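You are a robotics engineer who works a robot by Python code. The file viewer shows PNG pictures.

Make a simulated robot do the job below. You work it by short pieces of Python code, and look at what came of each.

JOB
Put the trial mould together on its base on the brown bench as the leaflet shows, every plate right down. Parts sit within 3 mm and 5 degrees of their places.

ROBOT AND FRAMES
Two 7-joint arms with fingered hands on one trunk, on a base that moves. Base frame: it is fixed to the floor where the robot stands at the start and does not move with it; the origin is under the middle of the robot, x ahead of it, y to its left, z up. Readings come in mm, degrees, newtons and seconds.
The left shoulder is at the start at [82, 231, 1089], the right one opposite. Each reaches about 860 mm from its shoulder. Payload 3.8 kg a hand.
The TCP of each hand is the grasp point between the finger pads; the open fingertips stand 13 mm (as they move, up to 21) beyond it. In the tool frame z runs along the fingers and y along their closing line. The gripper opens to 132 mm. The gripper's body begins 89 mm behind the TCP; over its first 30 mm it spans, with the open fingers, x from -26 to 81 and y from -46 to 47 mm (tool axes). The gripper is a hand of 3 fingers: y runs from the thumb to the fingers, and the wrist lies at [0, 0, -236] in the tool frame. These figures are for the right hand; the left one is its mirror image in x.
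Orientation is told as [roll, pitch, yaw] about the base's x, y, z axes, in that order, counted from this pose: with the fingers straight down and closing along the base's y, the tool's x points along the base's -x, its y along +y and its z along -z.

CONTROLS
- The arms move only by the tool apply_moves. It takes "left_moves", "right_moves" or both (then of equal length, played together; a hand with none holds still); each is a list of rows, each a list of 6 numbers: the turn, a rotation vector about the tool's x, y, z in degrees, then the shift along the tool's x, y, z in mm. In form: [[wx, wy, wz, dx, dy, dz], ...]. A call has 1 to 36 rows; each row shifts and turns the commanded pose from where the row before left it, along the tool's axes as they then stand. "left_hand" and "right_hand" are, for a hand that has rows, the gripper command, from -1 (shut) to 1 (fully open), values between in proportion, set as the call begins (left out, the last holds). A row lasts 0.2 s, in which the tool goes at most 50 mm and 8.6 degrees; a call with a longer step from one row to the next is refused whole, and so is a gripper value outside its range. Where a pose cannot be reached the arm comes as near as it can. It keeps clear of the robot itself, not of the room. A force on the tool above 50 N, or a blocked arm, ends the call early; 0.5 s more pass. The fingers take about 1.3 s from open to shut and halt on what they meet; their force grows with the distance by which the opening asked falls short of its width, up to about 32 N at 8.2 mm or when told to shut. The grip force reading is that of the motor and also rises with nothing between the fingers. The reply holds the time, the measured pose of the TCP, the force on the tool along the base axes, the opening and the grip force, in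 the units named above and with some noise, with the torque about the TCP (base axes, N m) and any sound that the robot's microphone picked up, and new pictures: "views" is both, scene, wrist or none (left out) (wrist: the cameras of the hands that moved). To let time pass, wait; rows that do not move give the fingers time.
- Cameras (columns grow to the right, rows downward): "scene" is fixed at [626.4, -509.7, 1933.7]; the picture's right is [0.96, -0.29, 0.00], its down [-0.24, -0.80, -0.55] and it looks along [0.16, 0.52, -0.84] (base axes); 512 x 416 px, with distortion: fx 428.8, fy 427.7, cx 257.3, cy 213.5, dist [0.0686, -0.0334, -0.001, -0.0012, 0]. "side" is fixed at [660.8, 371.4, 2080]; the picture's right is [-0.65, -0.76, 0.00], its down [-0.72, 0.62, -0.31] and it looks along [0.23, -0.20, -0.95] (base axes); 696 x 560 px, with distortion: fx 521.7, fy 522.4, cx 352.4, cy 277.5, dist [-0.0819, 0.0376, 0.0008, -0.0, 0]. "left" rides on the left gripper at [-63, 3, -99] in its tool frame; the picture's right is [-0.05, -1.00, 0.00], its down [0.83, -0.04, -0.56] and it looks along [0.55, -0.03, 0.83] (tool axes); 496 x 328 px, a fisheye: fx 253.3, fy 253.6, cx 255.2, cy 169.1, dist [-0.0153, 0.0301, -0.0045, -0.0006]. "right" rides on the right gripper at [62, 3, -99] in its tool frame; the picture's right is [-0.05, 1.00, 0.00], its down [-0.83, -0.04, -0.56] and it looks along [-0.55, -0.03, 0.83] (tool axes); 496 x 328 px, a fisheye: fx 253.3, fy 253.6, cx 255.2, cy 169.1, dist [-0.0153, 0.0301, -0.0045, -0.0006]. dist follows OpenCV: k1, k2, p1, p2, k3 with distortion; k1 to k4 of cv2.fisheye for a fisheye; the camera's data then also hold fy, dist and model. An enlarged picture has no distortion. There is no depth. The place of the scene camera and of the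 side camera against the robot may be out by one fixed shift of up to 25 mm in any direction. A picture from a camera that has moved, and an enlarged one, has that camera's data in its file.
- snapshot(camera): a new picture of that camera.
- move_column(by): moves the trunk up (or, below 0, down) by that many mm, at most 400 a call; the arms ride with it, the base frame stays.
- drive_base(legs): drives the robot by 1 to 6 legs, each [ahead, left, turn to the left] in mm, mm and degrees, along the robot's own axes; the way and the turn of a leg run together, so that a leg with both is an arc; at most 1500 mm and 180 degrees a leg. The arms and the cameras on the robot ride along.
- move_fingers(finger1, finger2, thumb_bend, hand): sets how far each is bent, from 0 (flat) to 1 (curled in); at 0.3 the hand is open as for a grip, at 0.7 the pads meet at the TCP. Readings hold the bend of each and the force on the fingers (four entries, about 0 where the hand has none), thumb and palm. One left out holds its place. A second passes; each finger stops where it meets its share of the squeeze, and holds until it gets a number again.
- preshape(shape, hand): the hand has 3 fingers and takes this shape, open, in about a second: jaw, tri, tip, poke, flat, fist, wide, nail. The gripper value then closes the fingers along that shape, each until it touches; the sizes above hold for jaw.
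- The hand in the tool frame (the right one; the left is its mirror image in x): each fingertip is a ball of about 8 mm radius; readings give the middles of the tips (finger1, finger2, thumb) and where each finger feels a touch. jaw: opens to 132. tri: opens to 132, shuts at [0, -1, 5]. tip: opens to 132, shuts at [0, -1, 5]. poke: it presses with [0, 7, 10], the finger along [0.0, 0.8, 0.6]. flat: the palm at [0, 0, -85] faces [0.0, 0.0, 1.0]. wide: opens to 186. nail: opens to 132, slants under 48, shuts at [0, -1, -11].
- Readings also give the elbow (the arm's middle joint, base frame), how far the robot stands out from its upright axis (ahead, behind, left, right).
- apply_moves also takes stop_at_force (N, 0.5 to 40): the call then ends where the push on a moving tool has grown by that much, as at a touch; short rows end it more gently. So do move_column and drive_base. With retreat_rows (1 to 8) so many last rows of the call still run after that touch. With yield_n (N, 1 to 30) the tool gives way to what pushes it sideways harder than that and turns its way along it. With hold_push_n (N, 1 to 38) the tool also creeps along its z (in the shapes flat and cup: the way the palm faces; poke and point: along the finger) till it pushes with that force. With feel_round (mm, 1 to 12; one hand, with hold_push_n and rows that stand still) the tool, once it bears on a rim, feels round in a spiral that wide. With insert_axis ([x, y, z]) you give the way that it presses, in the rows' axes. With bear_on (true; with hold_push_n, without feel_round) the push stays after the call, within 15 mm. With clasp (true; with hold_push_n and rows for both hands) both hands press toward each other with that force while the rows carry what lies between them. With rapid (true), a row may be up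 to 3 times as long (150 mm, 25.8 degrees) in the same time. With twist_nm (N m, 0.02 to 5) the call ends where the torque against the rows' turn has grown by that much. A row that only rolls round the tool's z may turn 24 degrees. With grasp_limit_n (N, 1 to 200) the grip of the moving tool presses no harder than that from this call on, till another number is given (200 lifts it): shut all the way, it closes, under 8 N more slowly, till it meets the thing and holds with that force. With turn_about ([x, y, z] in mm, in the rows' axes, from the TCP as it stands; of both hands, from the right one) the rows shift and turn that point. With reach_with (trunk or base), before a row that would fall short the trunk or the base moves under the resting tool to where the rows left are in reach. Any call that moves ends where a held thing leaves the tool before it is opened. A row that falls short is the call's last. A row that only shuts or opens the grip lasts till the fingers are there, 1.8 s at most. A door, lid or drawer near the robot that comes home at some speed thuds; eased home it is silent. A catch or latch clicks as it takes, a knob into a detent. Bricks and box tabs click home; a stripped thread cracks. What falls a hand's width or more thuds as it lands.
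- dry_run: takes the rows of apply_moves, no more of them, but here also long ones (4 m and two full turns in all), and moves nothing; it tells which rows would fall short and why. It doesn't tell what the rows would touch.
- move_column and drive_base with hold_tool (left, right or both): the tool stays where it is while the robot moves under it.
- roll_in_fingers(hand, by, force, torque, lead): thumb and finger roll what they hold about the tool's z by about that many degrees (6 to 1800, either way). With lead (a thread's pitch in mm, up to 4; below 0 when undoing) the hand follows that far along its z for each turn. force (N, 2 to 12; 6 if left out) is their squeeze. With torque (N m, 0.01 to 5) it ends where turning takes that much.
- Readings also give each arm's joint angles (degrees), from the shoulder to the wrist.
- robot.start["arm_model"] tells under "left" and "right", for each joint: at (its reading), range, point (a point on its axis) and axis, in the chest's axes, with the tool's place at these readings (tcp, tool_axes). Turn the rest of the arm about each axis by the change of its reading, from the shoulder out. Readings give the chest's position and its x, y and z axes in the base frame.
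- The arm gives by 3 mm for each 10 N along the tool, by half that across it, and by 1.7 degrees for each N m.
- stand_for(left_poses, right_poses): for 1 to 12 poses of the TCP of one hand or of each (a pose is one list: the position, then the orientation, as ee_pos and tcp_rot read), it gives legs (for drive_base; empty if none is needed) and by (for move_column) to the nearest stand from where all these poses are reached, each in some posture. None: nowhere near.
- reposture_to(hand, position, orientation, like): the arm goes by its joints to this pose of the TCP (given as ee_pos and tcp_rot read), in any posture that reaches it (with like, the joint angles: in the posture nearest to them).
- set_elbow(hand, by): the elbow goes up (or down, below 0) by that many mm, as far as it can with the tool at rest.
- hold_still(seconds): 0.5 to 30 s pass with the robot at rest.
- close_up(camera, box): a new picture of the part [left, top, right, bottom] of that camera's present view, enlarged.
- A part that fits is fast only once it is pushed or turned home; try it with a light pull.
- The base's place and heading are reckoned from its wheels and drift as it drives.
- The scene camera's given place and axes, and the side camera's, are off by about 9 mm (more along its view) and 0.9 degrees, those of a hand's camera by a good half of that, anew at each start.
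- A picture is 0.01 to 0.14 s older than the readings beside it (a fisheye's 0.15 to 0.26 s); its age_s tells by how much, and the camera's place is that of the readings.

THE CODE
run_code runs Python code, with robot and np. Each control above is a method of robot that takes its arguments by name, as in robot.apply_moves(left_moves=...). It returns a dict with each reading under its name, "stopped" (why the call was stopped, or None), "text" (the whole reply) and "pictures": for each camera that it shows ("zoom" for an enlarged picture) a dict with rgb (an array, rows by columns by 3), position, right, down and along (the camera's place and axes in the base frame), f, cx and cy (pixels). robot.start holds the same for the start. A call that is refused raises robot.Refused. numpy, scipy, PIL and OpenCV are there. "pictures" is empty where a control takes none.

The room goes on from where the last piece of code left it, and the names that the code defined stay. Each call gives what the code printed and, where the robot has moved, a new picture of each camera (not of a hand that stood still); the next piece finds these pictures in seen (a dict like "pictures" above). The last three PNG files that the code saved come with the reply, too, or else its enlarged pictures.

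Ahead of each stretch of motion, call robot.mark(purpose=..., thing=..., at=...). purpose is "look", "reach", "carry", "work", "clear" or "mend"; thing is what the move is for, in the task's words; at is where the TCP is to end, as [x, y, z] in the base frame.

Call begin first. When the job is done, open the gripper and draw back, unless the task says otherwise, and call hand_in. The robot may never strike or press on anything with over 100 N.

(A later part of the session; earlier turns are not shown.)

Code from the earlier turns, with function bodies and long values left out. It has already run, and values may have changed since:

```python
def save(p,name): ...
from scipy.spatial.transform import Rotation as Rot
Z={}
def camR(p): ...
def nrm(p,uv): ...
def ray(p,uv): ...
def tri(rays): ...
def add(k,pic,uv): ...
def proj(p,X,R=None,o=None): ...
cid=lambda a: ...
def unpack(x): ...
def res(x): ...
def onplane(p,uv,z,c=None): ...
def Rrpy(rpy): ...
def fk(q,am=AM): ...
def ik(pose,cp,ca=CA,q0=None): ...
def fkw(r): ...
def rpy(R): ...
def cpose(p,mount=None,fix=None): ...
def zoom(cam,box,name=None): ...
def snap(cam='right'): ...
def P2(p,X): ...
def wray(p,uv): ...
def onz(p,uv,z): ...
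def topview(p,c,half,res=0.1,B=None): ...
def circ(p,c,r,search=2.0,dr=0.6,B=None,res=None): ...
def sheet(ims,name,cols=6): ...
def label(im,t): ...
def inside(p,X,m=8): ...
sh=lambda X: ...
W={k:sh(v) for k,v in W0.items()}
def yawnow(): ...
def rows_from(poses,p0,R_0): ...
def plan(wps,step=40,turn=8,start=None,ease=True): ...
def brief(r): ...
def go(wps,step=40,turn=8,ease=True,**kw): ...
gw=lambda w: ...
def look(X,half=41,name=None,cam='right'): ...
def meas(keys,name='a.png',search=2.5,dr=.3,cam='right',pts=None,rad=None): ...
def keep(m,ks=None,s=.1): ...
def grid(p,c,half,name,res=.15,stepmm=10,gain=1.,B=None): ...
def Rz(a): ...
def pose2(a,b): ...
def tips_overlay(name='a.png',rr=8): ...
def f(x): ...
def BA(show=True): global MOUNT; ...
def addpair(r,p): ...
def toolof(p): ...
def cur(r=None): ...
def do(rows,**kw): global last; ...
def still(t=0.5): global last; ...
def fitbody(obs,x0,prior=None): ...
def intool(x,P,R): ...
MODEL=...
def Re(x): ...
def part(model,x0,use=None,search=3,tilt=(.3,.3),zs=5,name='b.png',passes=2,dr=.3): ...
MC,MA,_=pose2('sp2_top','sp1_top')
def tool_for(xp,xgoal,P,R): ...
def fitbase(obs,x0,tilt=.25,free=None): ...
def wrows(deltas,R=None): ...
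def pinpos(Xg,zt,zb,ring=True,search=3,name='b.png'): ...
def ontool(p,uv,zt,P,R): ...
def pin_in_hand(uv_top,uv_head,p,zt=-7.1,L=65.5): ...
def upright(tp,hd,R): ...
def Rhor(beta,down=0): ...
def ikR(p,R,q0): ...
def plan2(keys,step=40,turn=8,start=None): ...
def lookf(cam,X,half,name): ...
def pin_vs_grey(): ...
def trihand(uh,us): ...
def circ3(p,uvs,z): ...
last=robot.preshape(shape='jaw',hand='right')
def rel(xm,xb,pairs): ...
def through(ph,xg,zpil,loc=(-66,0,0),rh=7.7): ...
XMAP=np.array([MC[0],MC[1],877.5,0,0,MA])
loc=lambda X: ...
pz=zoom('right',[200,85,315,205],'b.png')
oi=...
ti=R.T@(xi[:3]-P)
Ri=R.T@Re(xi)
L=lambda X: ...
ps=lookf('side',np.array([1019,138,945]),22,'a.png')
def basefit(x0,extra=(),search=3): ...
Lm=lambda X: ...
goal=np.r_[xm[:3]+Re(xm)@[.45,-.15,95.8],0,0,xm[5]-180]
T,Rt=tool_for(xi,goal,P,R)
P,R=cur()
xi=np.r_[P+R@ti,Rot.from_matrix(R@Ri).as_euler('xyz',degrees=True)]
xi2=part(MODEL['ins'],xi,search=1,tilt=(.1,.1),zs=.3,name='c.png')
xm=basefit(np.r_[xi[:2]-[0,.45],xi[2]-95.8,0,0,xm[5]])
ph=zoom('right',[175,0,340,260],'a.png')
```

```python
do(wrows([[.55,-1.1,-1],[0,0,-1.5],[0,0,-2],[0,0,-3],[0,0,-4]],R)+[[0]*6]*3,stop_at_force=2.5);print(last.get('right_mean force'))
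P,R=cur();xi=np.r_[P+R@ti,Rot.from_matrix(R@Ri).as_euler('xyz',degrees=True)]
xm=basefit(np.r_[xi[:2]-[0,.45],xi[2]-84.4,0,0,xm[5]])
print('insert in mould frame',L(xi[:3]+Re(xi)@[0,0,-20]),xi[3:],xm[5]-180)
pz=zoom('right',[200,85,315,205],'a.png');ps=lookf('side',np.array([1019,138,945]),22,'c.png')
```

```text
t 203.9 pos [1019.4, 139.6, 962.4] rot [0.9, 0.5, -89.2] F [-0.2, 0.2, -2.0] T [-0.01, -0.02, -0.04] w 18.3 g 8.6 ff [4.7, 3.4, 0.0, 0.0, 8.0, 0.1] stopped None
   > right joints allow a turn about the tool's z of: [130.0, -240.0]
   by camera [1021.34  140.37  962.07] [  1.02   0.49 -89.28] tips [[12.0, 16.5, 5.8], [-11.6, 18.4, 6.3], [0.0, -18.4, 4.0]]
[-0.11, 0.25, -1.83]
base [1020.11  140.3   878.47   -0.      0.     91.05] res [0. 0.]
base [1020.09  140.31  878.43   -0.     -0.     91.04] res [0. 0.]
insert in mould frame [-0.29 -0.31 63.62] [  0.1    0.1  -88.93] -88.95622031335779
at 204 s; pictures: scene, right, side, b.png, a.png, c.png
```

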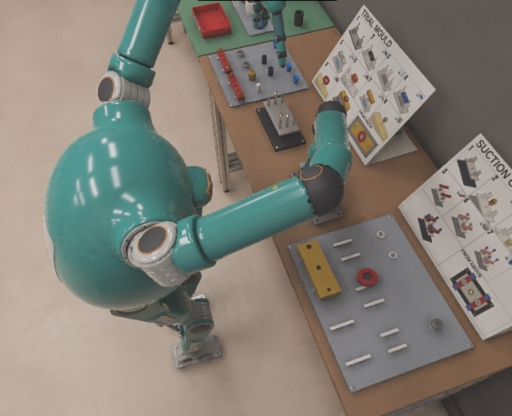

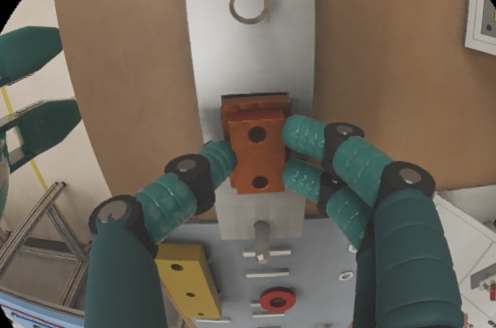

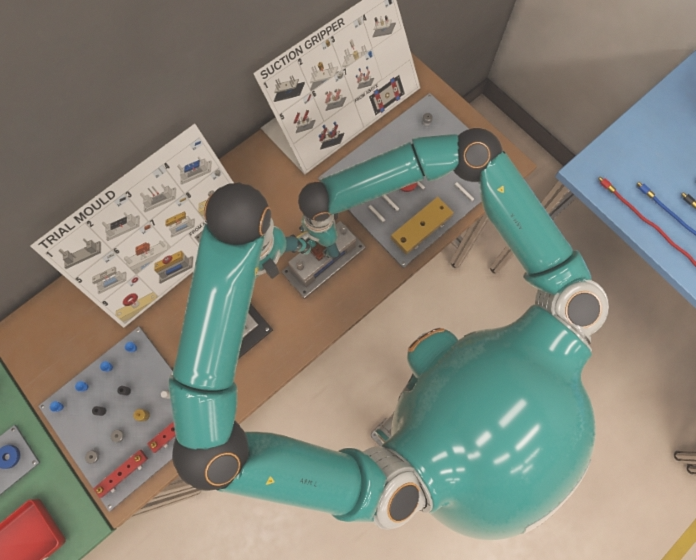

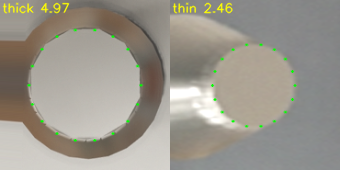

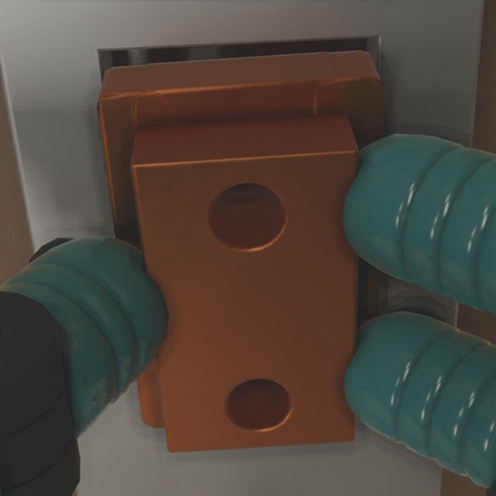

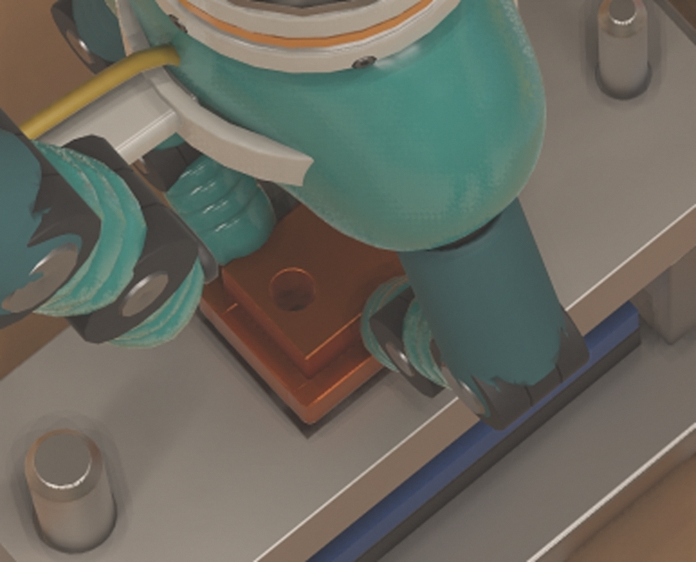

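```python
print(cur()); print(ti,Ri); print(W)
```

```text
(array([1021.34,  140.37,  962.07]), array([[-0.01,  1.  ,  0.02],
       [ 1.  ,  0.01,  0.01],
       [ 0.01,  0.02, -1.  ]]))
[-0.38 -0.98  0.01] [[-1.    0.01  0.01]
 [ 0.01  1.    0.02]
 [-0.01  0.02 -1.  ]]
{'thick_top': array([1019.24,  204.36,  970.7 ]), 'thin_top': array([1021.08,   71.41,  970.56]), 'sp1_top': array([1019.56,  176.07,  914.28]), 'sp2_top': array([1020.76,  100.22,  914.28]), 'bh_nl': array([983.75, 227.9 , 877.52]), 'bh_nr': array([986.62,  47.96, 877.52]), 'ris1_a': array([990.11, 217.37, 919.97]), 'ris2_a': array([992.69,  85.36, 920.3 ]), 'ris2_b': array([993.17,  58.78, 920.04]), 'pin1_top': array([1143.12,  -49.72,  939.16]), 'pin2_top': array([1144.23, -119.64,  939.17]), 'pin1_bot': array([1142.9 ,  -49.52,  874.27]), 'pin2_bot': array([1143.97, -119.44,  874.3 ]), 'ins_h1': array([1078.39,  -32.91,  890.94]), 'ins_h2': array([1076.11,  -58.78,  890.98]), 'ring': array([1036.78, -156.65,  890.1 ]), 'y_mid': array([ 926.  , -102.99,  903.3 ]), 'y_small': array([ 927.04, -168.87,  903.29]), 'y_big': array([924.86, -36.89, 903.32]), 'g_small': array([ 927.92, -236.59,  899.44]), 'g_big': array([ 930.05, -368.36,  899.45]), 'bl1': array([1072.51, -249.82,  880.39]), 'bl2': array([1097.16, -253.97,  880.41]), 'bl3': array([1122.78, -258.31,  880.39]), 'bl4': array([1147.38, -262.46,  880.4 ]), 'bk1': array([1013.08, -338.78,  889.35]), 'bk2': array([1038.03, -341.49,  889.19]), 'bk3': array([1063.87, -344.28,  889.17]), 'bk4': array([1088.63, -346.94,  889.32]), 'bush': array([1147.66, -329.23,  898.63]), 'tray_c': array([885.33,  -7.11, 871.68]), 'bar1': array([1000.57,  -42.23,  880.7 ]), 'bar4': array([1003.24, -230.13,  879.67]), 'tray_nr': array([ 883.43, -394.61,  875.34]), 'tray_fr':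 array([1204.72, -395.32,  871.65]), 'tray_fl': array([1198.37,   -1.82,  871.69]), 'bh_fr': array([1056.57,   49.06,  877.52])}
at 204 s; pictures: none, as the robot has not moved
```

```python
from PIL import Image
Image.fromarray(snap()['rgb']).resize((992,656)).save('h.png')
lookf('side',np.array([1020,138,945.]),45,'s.png')
lookf('scene',np.array([1020,138,945.]),36,'c.png')
print(xm,XMAP,MODEL)
```

```text
[1020.09  140.31  878.43   -0.     -0.     91.04] [1020.16  138.14  877.5     0.      0.     90.9 ] {'black': {'1': ((-38, 0, 0), 4.2), '2': ((-13, 0, 0), 6.52), '3': ((13, 0, 0), 6.5), '4': ((38, 0, 0), 4.0)}, 'blue': {'1': ((-38, 0, 0), 3.9), '2': ((-13, 0, 0), 3.75), '3': ((13, 0, 0), 3.75), '4': ((38, 0, 0), 3.9)}, 'base': {'sNR': ((-90, 35, 0), 4.0), 'sFR': ((-90, -35, 0), 4.0), 'sNL': ((90, 35, 0), 4.0), 'sFL': ((90, -35, 0), 4.0), 'thick': ((66, 0, 92.2), 4.9), 'thin': ((-66, 0, 92.2), 2.45), 'sp2': ((-38, 0, 36.7), 1.95), 'sp1': ((38, 0, 36.7), 1.95), 'cb1': ((-13.78, 0, 9.3), 6.7), 'cb2': ((12.22, 0, 9.3), 6.7)}, 'grey': {'big': ((-66, 0, 0), 7.7), 'small': ((66, 0, 0), 5.25), 'p1': ((-13, 0, -10.2), 4.7), 'p2': ((13, 0, -10.2), 4.7)}, 'ins': {'a': ((-13, 0, 0), 4.0), 'b': ((13, 0, 0), 4.0)}, 'insc': None}
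at 204 s; pictures: h.png, s.png, c.png
```

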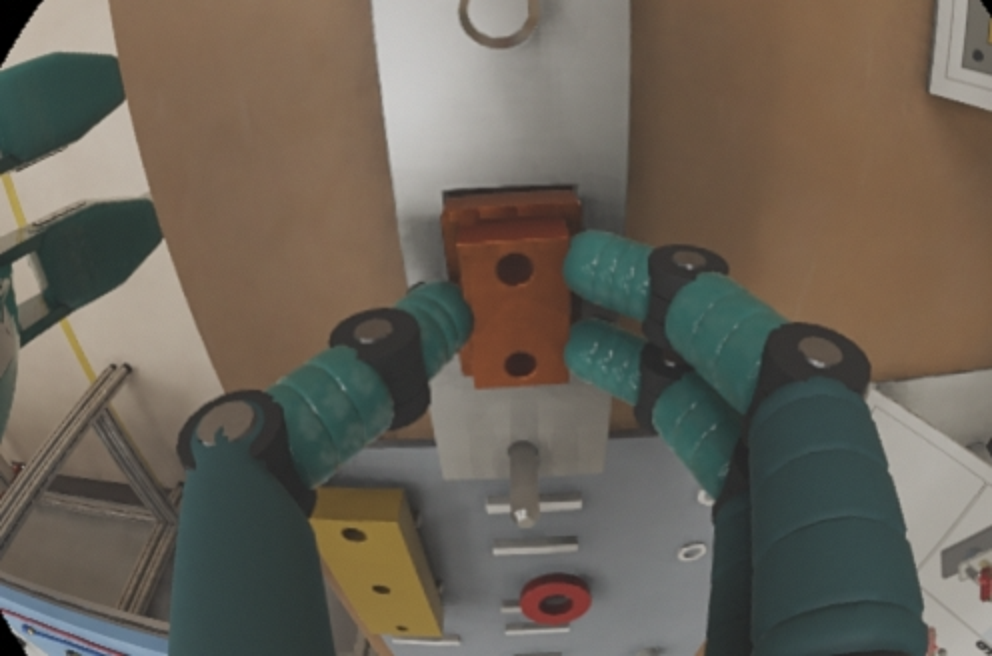

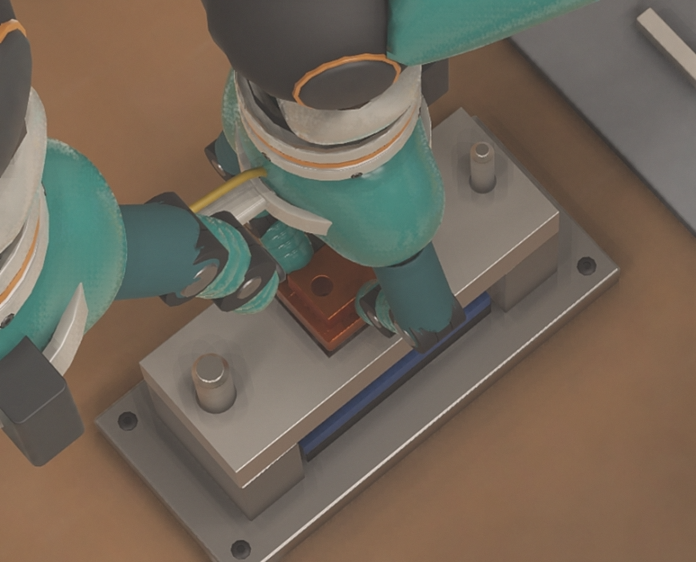

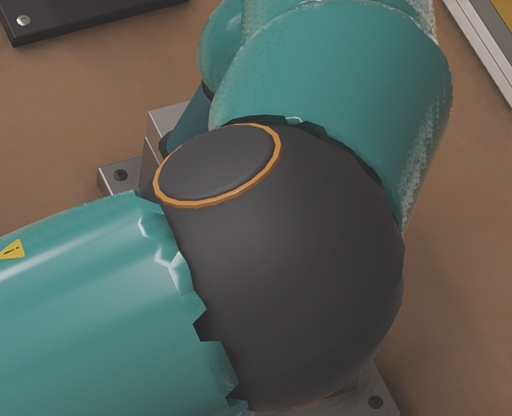

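```python
P,R=cur()
robot.mark(purpose='carry',thing='orange insert',at=[1020,141,951])
do(wrows([(0,.8,0),(0,0,-1.5),(0,0,-2),(0,0,-2.5),(0,0,-2.5),(0,0,-2),(0,0,-1.5)],R)+[[0]*6]*2,stop_at_force=3)
Image.fromarray(snap()['rgb']).resize((992,656)).save('h.png')
lookf('side',np.array([1020,138,945.]),40,'s.png')
```

```text
t 205.5 pos [1020.3, 140.3, 958.5] rot [0.9, 0.5, -89.2] F [0.0, -0.8, -1.3] T [-0.01, 0.01, 0.04] w 18.7 g 8.1 ff [4.4, 4.2, 0.0, 0.1, 8.4, 0.1] stopped stopped in row 5 (right hand): the force on the tool changed by as much as was asked; the commanded pose now lies on the row's line, as far along as the tool got
   > right joints allow a turn about the tool's z of: [130.0, -240.0]
   > stopped in row 5 (right hand): the force on the tool changed by as much as was asked; the commanded pose now lies on the row's line, as far along as the tool got
   by camera [1019.32  141.77  958.58] [  0.95   0.49 -89.29] tips [[12.3, 18.0, 6.2], [-11.7, 17.6, 5.2], [0.0, -18.4, 4.0]]
at 205 s; pictures: scene, right, side, h.png, s.png
```

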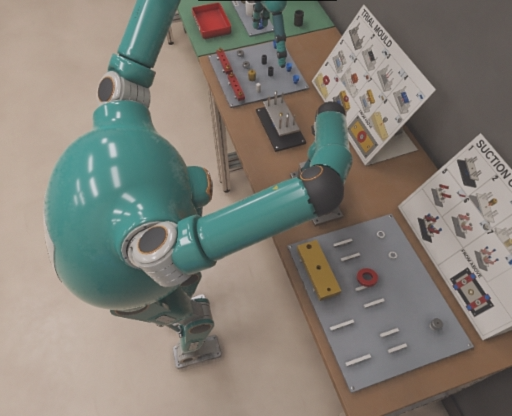

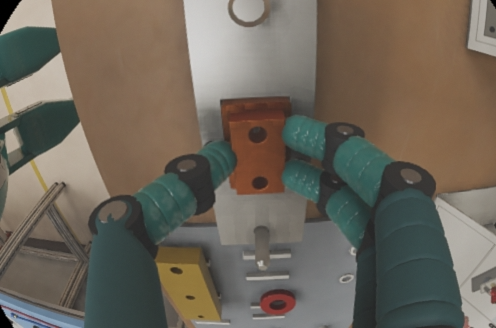

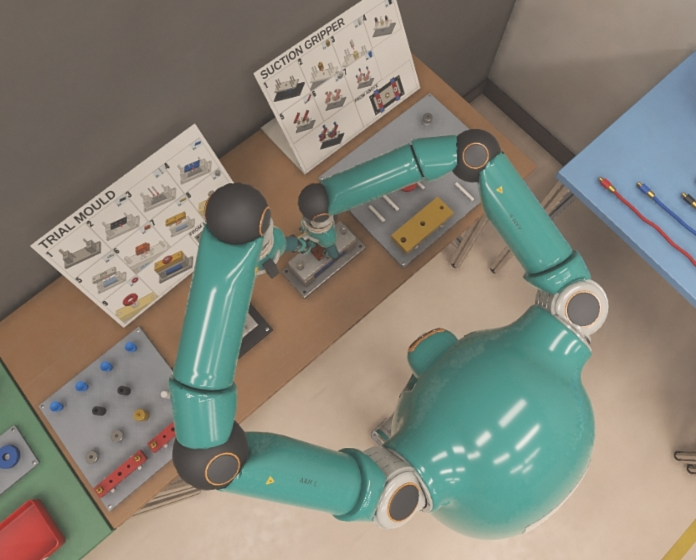

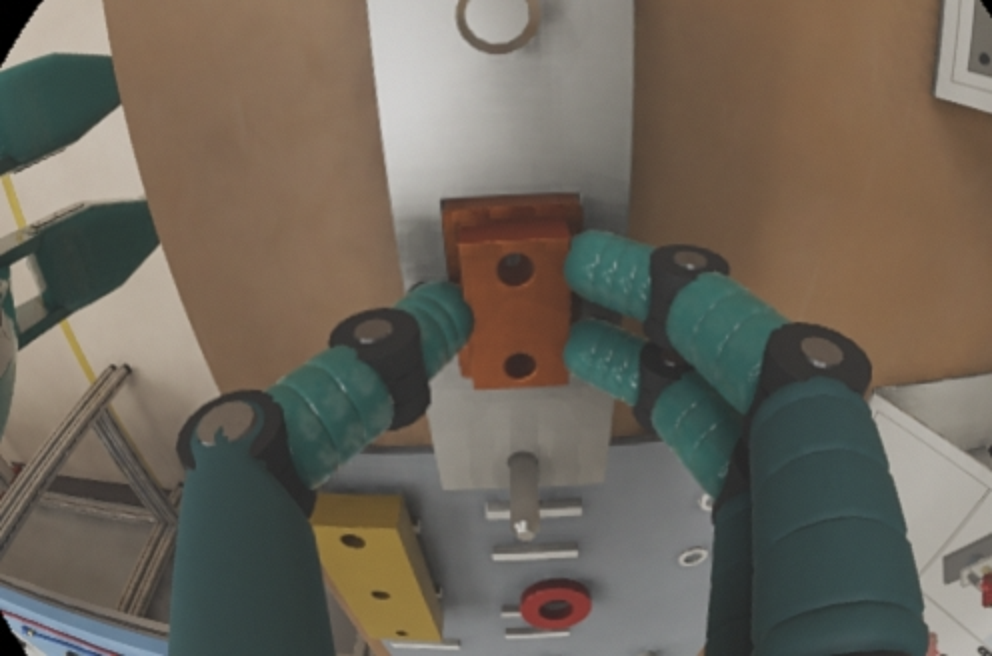

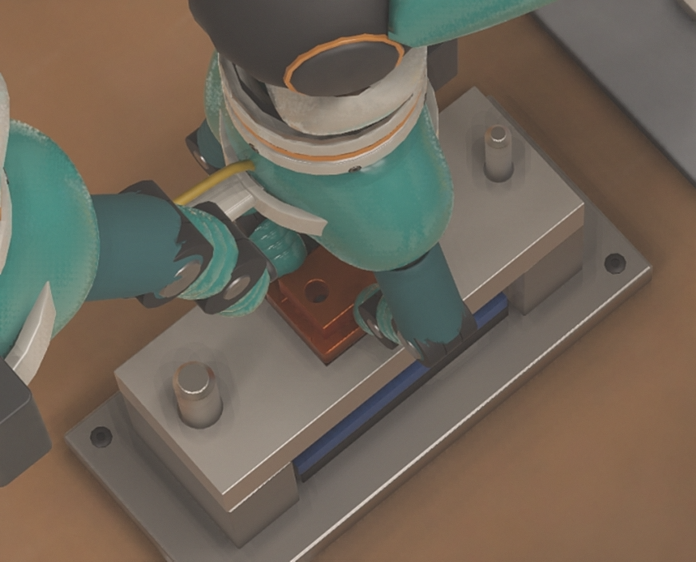

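```python
P,R=cur()
xm=basefit(xm)
xi0=np.r_[P+R@ti,Rot.from_matrix(R@Ri).as_euler('xyz',degrees=True)]
print(xi0)
xi=part(MODEL['ins'],xi0,search=2,zs=1,name='b.png')
print('local',L(xi[:3]),'in tool',R.T@(xi[:3]-P), 'tcp local',L(P))
look(xm[:3]+Re(xm)@np.array([22,0,64.]),45,'h.png')
lookf('side',np.array([1020,155,943.]),14,'s.png')
```

```text
base [1017.92  140.76  879.     -0.     -0.     91.04] res [0. 0.]
base [1017.92  140.76  878.99   -0.     -0.     91.04] res [0. 0.]
[1018.34  141.38  958.55    0.03    0.1   -88.95]
part [1018.73  140.94  957.85    0.03    0.16  -89.2 ] res [0.01 0.01]
local [ 0.16 -0.81 78.86] in tool [-0.83 -0.61  0.71] tcp local [ 0.98 -1.41 79.59]
at 205 s; pictures: b.png, h.png, s.png
```

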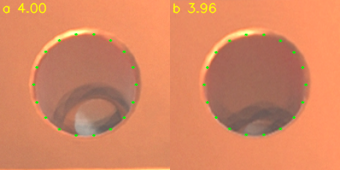

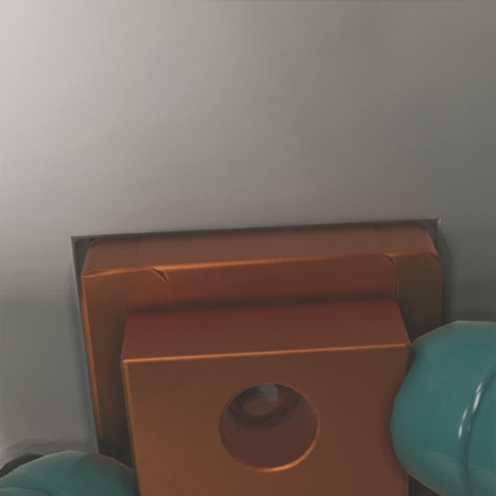

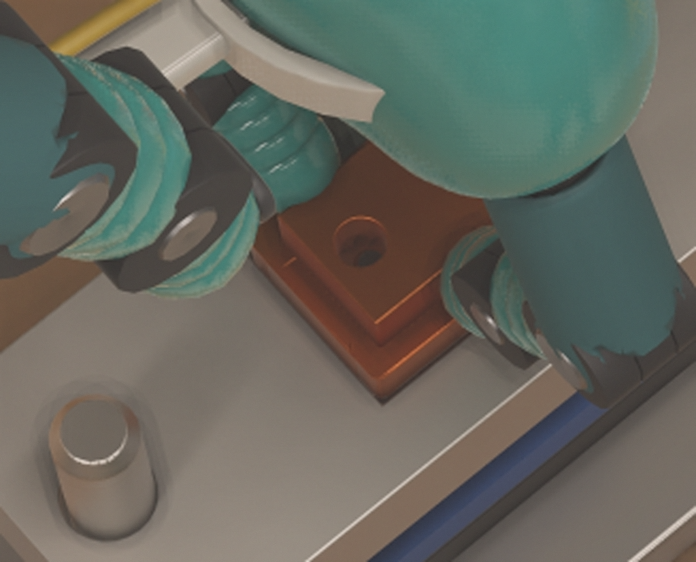

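```python
P,R=cur()
do(wrows([(-.2,.1,-1.5),(-.1,0,-2),(0,0,-2),(0,0,-1.5),(0,0,-1)],R)+[[0]*6]*2,stop_at_force=5)
P,R=cur()
xm=basefit(xm)
xi0=np.r_[P+R@ti,Rot.from_matrix(R@Ri).as_euler('xyz',degrees=True)]
xi=part(MODEL['ins'],xi0,search=2,zs=2,name='b.png')
print('local',L(xi[:3]),'in tool',R.T@(xi[:3]-P), 'tcp local',L(P))
look(xm[:3]+Re(xm)@np.array([22,0,62.]),45,'h.png')
lookf('side',np.array([1020,155,943.]),14,'s.png')
```

```text
t 207.0 pos [1019.9, 139.9, 952.6] rot [1.0, 0.5, -89.3] F [0.1, -0.5, 0.1] T [0.01, -0.02, -0.01] w 18.7 g 8.2 ff [6.4, 4.0, 0.1, 0.0, 8.9, 0.0] stopped None
   > right joints allow a turn about the tool's z of: [130.0, -240.0]
   by camera [1020.08  142.05  953.62] [  1.09   0.53 -89.36] tips [[11.8, 17.0, 5.4], [-11.7, 17.6, 5.2], [0.0, -18.4, 4.0]]
base [1019.35  140.93  879.84   -0.      0.     90.98] res [0. 0.]
base [1019.33  140.93  879.85    0.      0.     90.98] res [0. 0.]
part [1019.66  141.66  953.63    0.17    0.15  -89.2 ] res [0. 0.]
local [ 0.72 -0.34 73.78] in tool [-0.39 -0.42 -0.02] tcp local [ 1.11 -0.77 73.77]
at 207 s; pictures: scene, right, side, b.png, h.png, s.png
```

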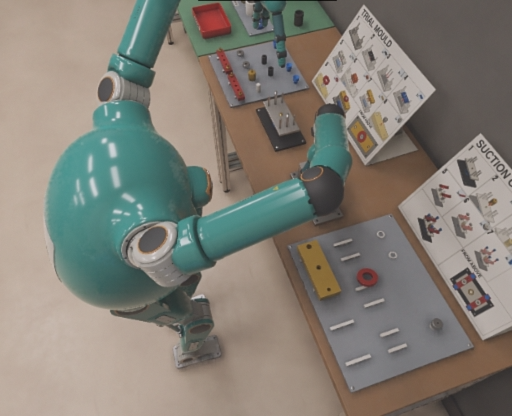

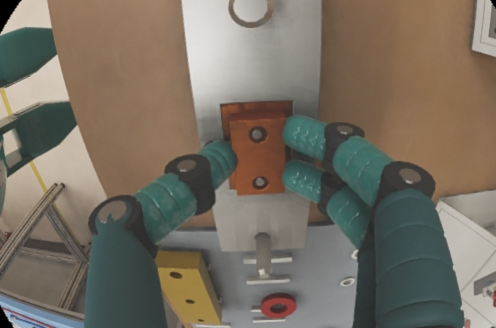

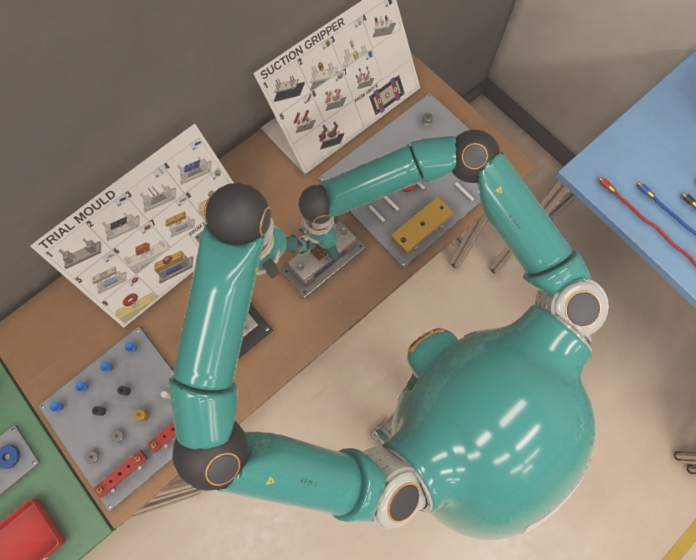

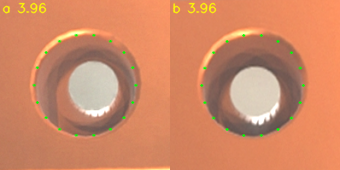

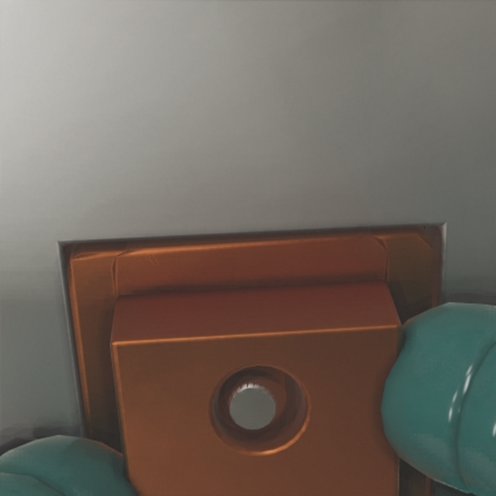

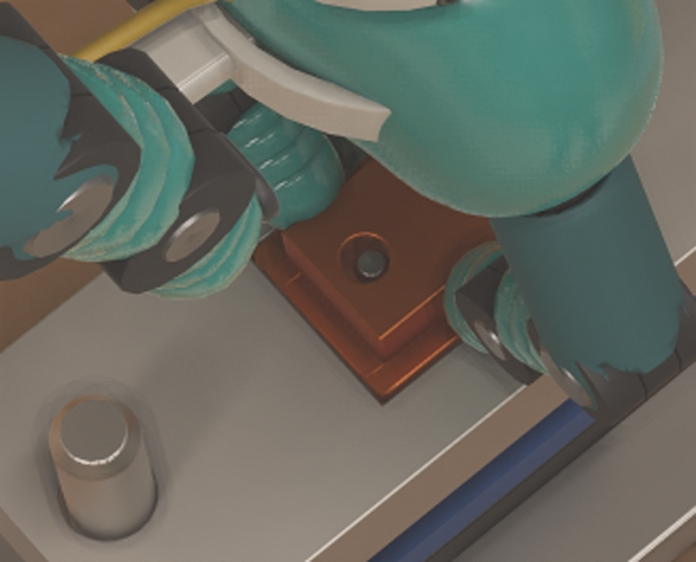

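```python
P,R=cur()
robot.mark(purpose='clear',thing='orange insert',at=[1020,140,992])
do([[0]*6]*3+wrows([(0,0,3),(0,0,8),(0,0,14),(0,0,15)],R)+[[0]*6]*2,right_hand=gw(40),grasp_limit_n=200)
P,R=cur()
xm=basefit(xm)
xi0=np.r_[xm[:3]+Re(xm)@np.array([.8,-.3,72.6]),0,0,-89.2]
xi=part(MODEL['ins'],xi0,search=2,zs=3,name='b.png')
print('local',L(xi[:3]))
look(xm[:3]+Re(xm)@np.array([0,0,66.]),55,'h.png')
lookf('side',np.array([1020,140,943.]),18,'s.png')
```

```text
t 209.8 pos [1020.2, 141.3, 991.0] rot [0.9, 0.5, -89.2] F [-0.2, -0.5, -0.2] T [0.0, 0.03, 0.02] w 41.3 g 0.0 ff [0.0, 0.0, 0.0, 0.1, 0.1, 0.0] stopped None
   > right joints allow a turn about the tool's z of: [130.0, -240.0]
   by camera [1020.5   140.72  992.46] [  1.04   0.4  -89.37] tips [[12.3, 29.2, 5.0], [-11.7, 28.0, 5.7], [-0.3, -28.8, 3.5]]
base [1019.83  139.33  880.21   -0.     -0.     90.97] res [0. 0.]
base [1019.79  139.33  880.13    0.      0.     90.98] res [0. 0.]
part [1019.92  139.8   952.14    0.      0.01  -88.44] res [0. 0.]
local [ 0.48 -0.14 72.  ]
at 210 s; pictures: scene, right, side, b.png, h.png, s.png
```

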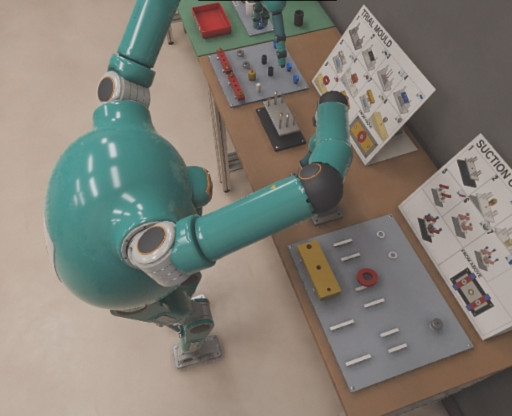

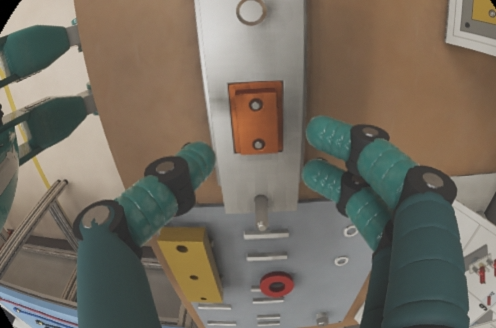

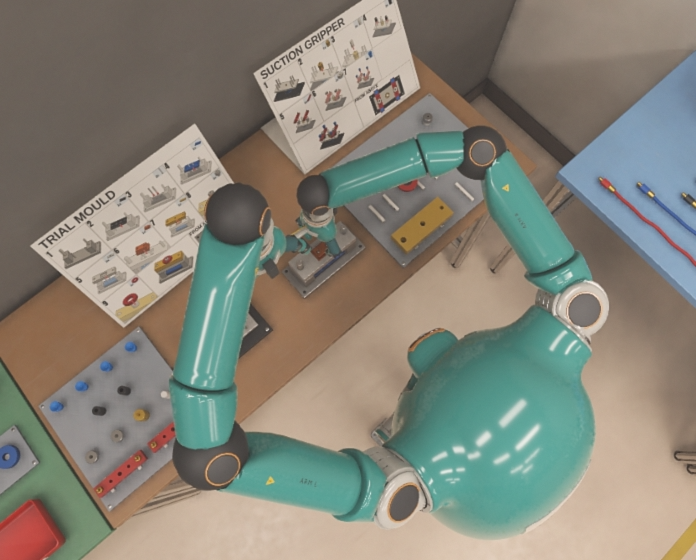

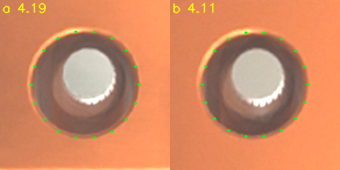

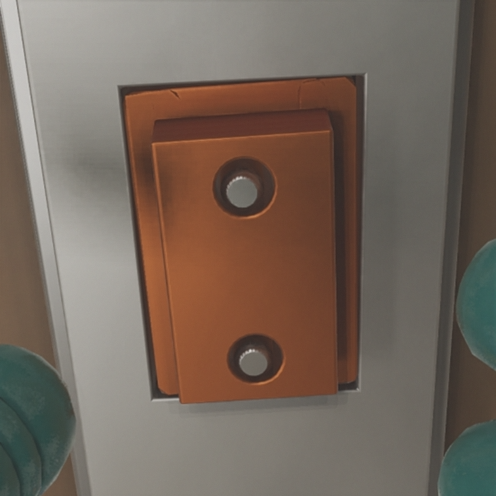

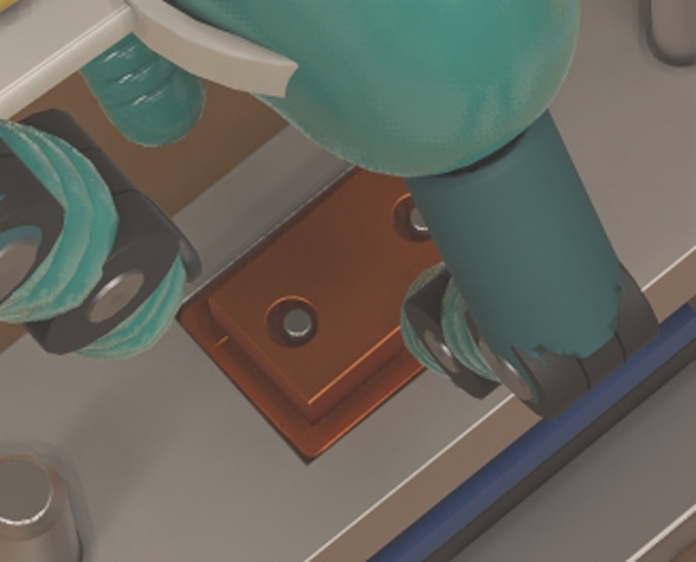

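```python
zoom('scene',[310,70,400,165],'c.png')
zoom('side',[85,215,205,330],'s.png')
lookf('scene',W['y_mid'],32,'h.png')
print(Z.keys())
```

```text
dict_keys(['s_base', 'c_base', 's_a', 's_b', 's_c', 'c_a', 'c_b', 'c_c', 'r0', 'c_lh', 's_rh', 'r0a', 'r0b', 'c_tray', 's_tray', 'r1a', 'r1b', 'r1c'])
at 210 s; pictures: c.png, s.png, h.png
```

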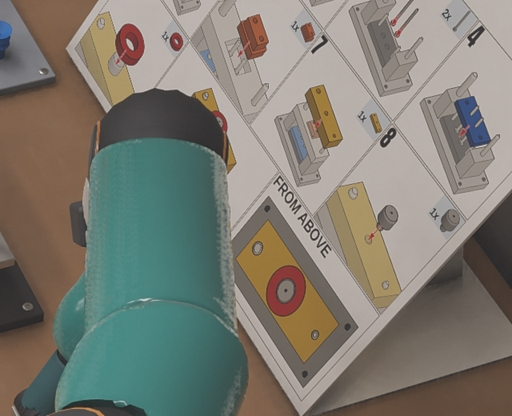

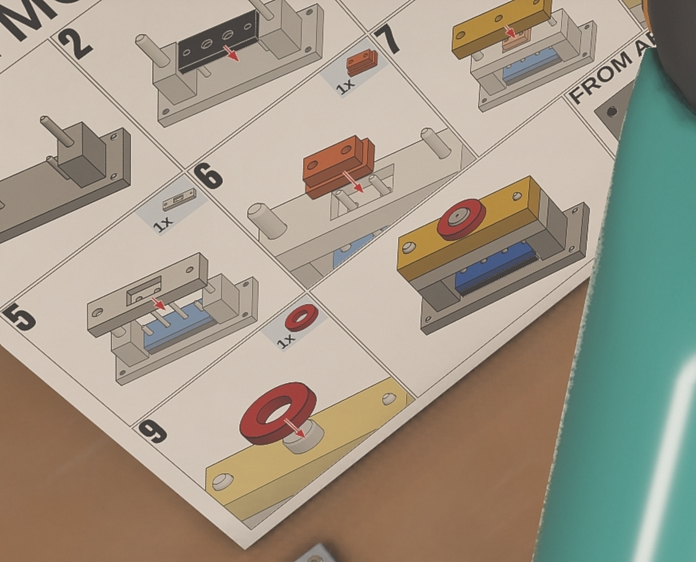

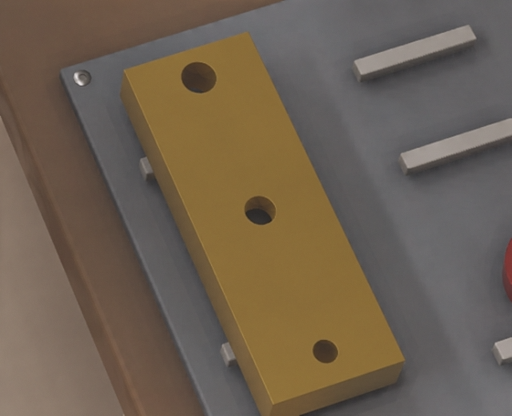

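```python
c,yaw,d=pose2('y_small','y_big');print(c,yaw,d)
rows=plan([[990,40,1003,0,0,-89.1],[935,-90,975,0,0,-89.1],[926,-103,935,0,0,-89.1],[926,-103,899,0,0,-89.1]])
r=robot.dry_run(right_moves=rows);print(len(rows),r['text'])
print(last['text'])
```

```text
[ 925.95 -102.88  903.31] 90.94594537480701 132.00296072363116
10 every row is in reach
right fingertips at the last pose, as now bent (base frame): [[954.0, -90.0, 892.0], [954.0, -114.0, 892.0], [896.0, -103.0, 894.0]]
time: 209.8
left_ee_pos: [920.0, 308.1, 1305.8]
left_tcp_rot: [-0.1, 0.0, 0.9]
left_contact_force: [-0.3, -0.3, 0.7]
left_mean force: [0.2, 0.02, 0.06]
left_wrist_torque: [0.0, 0.0, -0.01]
left_gripper_width: 131.9
left_grip_force: 0.0
left_shape: jaw
left_bend: [0.3, 0.3, 0.3]
left_finger forces: [0.0, 0.0, 0.0, 0.1, 0.0, 0.0]
left_fingertips: [[-11.7, 73.8, 6.1], [12.4, 74.3, 5.0], [-1.0, -75.4, 3.6]]
left_joint angles: [147.2, 62.3, -86.0, 79.6, -49.8, 114.3, -33.9]
left_elbow: [751.3, 512.4, 1401.3]
right_ee_pos: [1020.2, 141.3, 991.0]
right_tcp_rot: [0.9, 0.5, -89.2]
right_contact_force: [-0.2, -0.5, -0.2]
right_mean force: [0.1, 0.22, 0.07]
right_wrist_torque: [0.0, 0.03, 0.02]
right_gripper_width: 41.3
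right_grip_force: 0.0
right_shape: jaw
right_bend: [0.58, 0.58, 0.58]
right_finger forces: [0.0, 0.0, 0.0, 0.1, 0.1, 0.0]
right_fingertips: [[12.3, 29.2, 5.0], [-11.7, 28.0, 5.7], [-0.3, -28.8, 3.5]]
right_joint angles: [125.0, 36.4, -100.6, 81.8, 116.4, -73.6, 64.2]
right_elbow: [866.7, -113.2, 1293.9]
right joints allow a turn about the tool's z of: [130.0, -240.0]
trunk travel left (down, up): [-451.0, 30.0]
robot x, y, heading: [510.8, 142.1, 0.7]
stands out: [571.0, 280.0, 439.0, 330.0]
chest position: [521.1, 138.9, 1156.0]
chest axes: [[0.9665, 0.0135, -0.2564], [-0.0139, 0.9999, 0.0], [0.2564, 0.0036, 0.9666]]
at 210 s; pictures: scene, side
```

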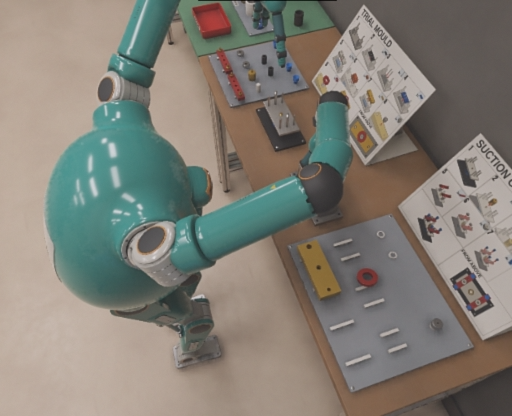

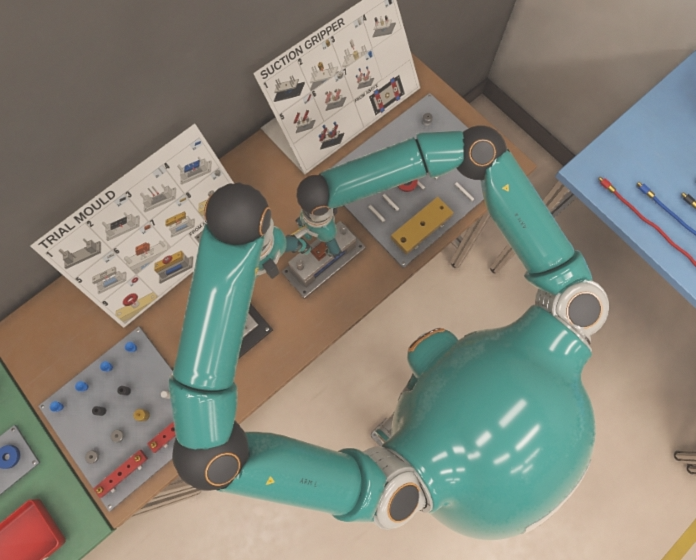

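```python
RB={}
RB['ring0']=look(np.array([1043,-160,882.]),41);RB['bush0']=look(W['bush'],41);RB['xm0']=xm.copy()
robot.mark(purpose='reach',thing='yellow plate',at=[926,-103,900])
do(plan([[995,50,1001,0,0,-89.1],[938,-85,972,0,0,-89.1],[926,-103,930,0,0,-89.1]])+[[0]*6]*3,right_hand=gw(76))
MODEL['yellow']={'big':((66,0,0),7.65),'mid':((0,0,0),6.6),'small':((-66,0,0),5.2)}
xy=part(MODEL['yellow'],[926,-103,903.3,0,0,90.9],search=5,zs=5,name='b.png',dr=.5)
P,R=cur();print('in tool',R.T@(xy[:3]-P))
Image.fromarray(snap()['rgb']).resize((992,656)).save('h.png')
RB['ring1']=look(np.array([1043,-160,882.]),50,'s.png')
```

```text
t 212.3 pos [926.7, -102.2, 928.0] rot [0.0, 0.0, -89.1] F [-0.8, 0.5, -0.3] T [0.02, -0.01, -0.05] w 74.9 g 0.0 ff [0.0, 0.0, 0.0, 0.0, 0.0, 0.0] stopped None
   > right joints allow a turn about the tool's z of: [110.0, -230.0]
   by camera [ 926.24 -100.79  928.36] [ -0.06  -0.11 -89.25] tips [[12.6, 45.8, 4.5], [-12.4, 45.9, 4.7], [0.2, -46.7, 4.1]]
part [ 925.8  -101.07  903.3    -0.      0.11   90.91] res [0.   0.01 0.01]
in tool [-0.23 -0.42 25.06]
at 212 s; pictures: scene, right, side, b.png, h.png, s.png
```

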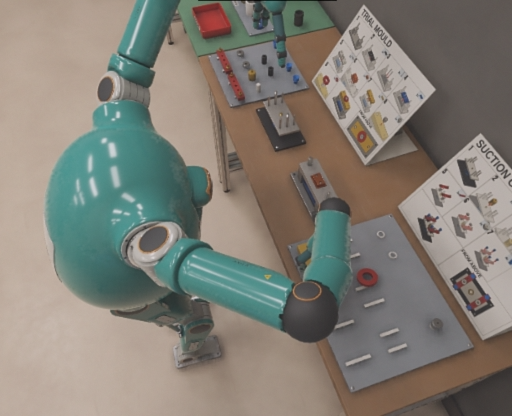

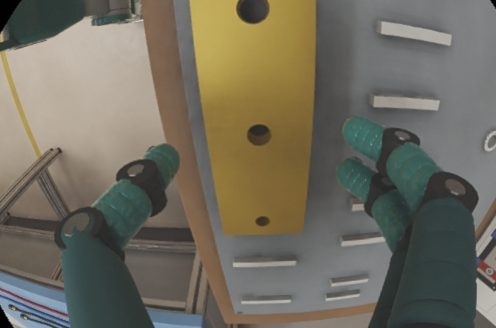

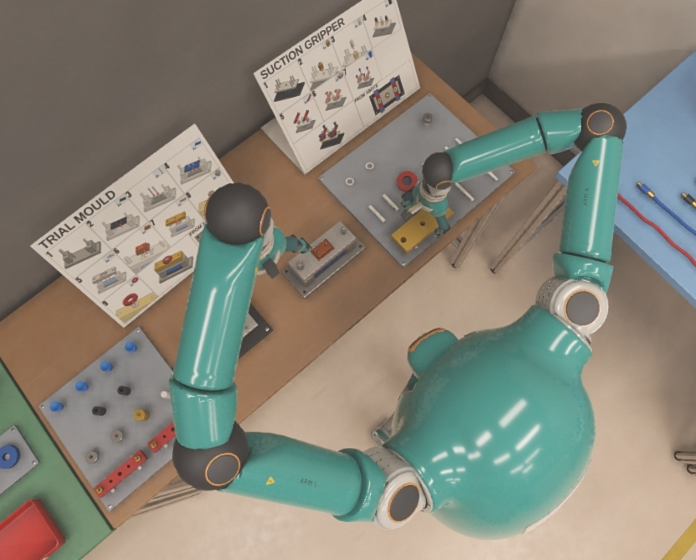

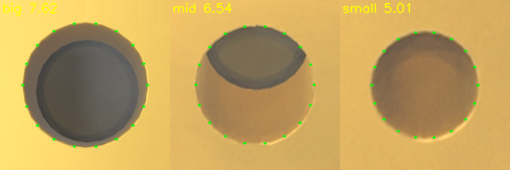

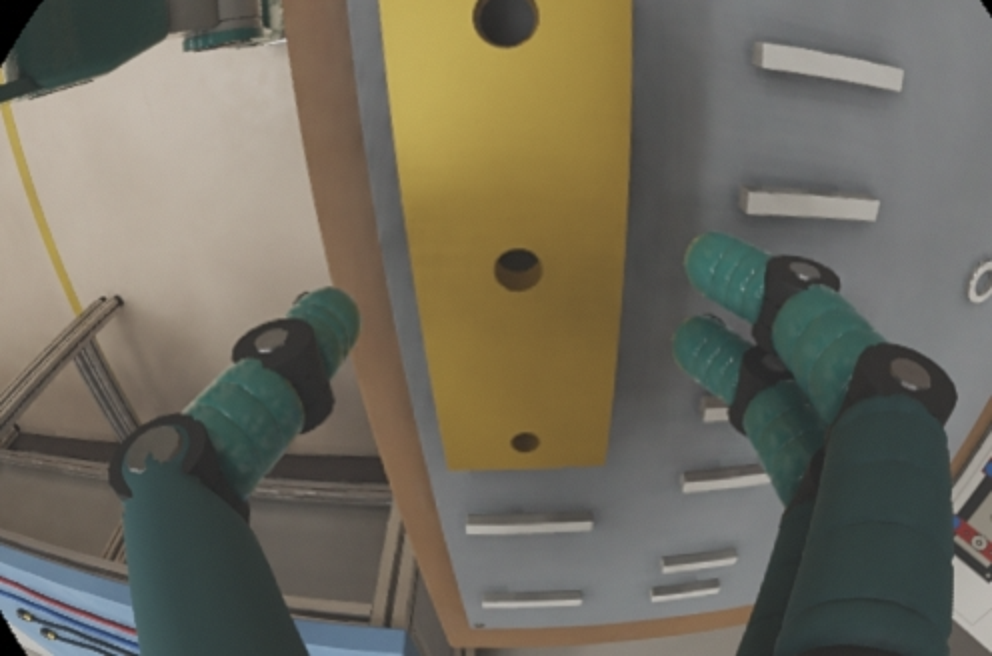

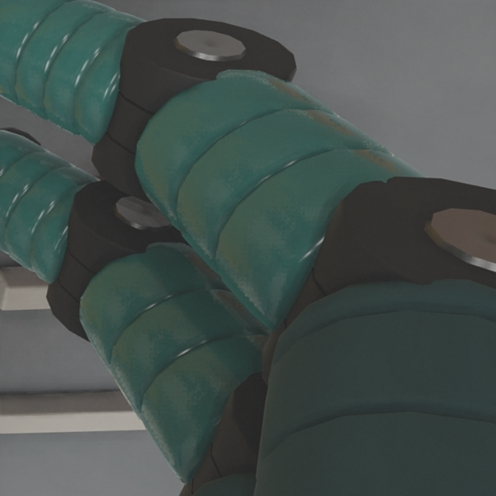

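```python
s=snap()
for uv in [(404/2,200/2),(626/2,200/2),(448/2,468/2),(606/2,465/2)]:
    print(Re(xy).T@(onz(s,np.array(uv),xy[2])-xy[:3]))
P,R=cur()
xy=part(MODEL['yellow'],xy,search=2,zs=5,name=None,dr=.3)
Rg=Rrpy([0,0,xy[5]-180]);Pg=xy[:3]+np.array([0,0,-4.])
do(plan2([(Pg,Rg)],step=14,start=(P,R))+[[0]*6]*2,right_hand=gw(64))
P,R=cur()
xy=part(MODEL['yellow'],xy,search=3,zs=5,name='b.png',dr=.3);print('in tool',R.T@(xy[:3]-P))
Image.fromarray(snap()['rgb']).resize((992,656)).save('h.png')
```

```text
[22.07 28.31  0.04]
[ 19.57 -28.39   0.04]
[-78.73  28.89  -0.15]
[-79.93 -29.26  -0.15]
part [ 925.81 -101.07  903.31    0.      0.13   90.91] res [0. 0. 0.]
t 213.6 pos [925.0, -103.3, 899.8] rot [-0.1, 0.0, -89.1] F [0.5, 0.5, -0.4] T [-0.03, -0.02, -0.01] w 63.6 g 0.0 ff [0.1, 0.0, 0.1, 0.0, 0.0, 0.0] stopped None
   > right joints allow a turn about the tool's z of: [110.0, -230.0]
   by camera [ 924.01 -102.65  899.83] [  0.09  -0.09 -89.23] tips [[12.1, 40.6, 4.8], [-12.7, 39.7, 5.1], [0.1, -40.6, 4.1]]
part [ 924.93 -101.62  903.04    0.      0.13   90.96] res [0. 0.]
in tool [ 1.01  0.94 -3.22]
at 214 s; pictures: scene, right, side, b.png, h.png
```

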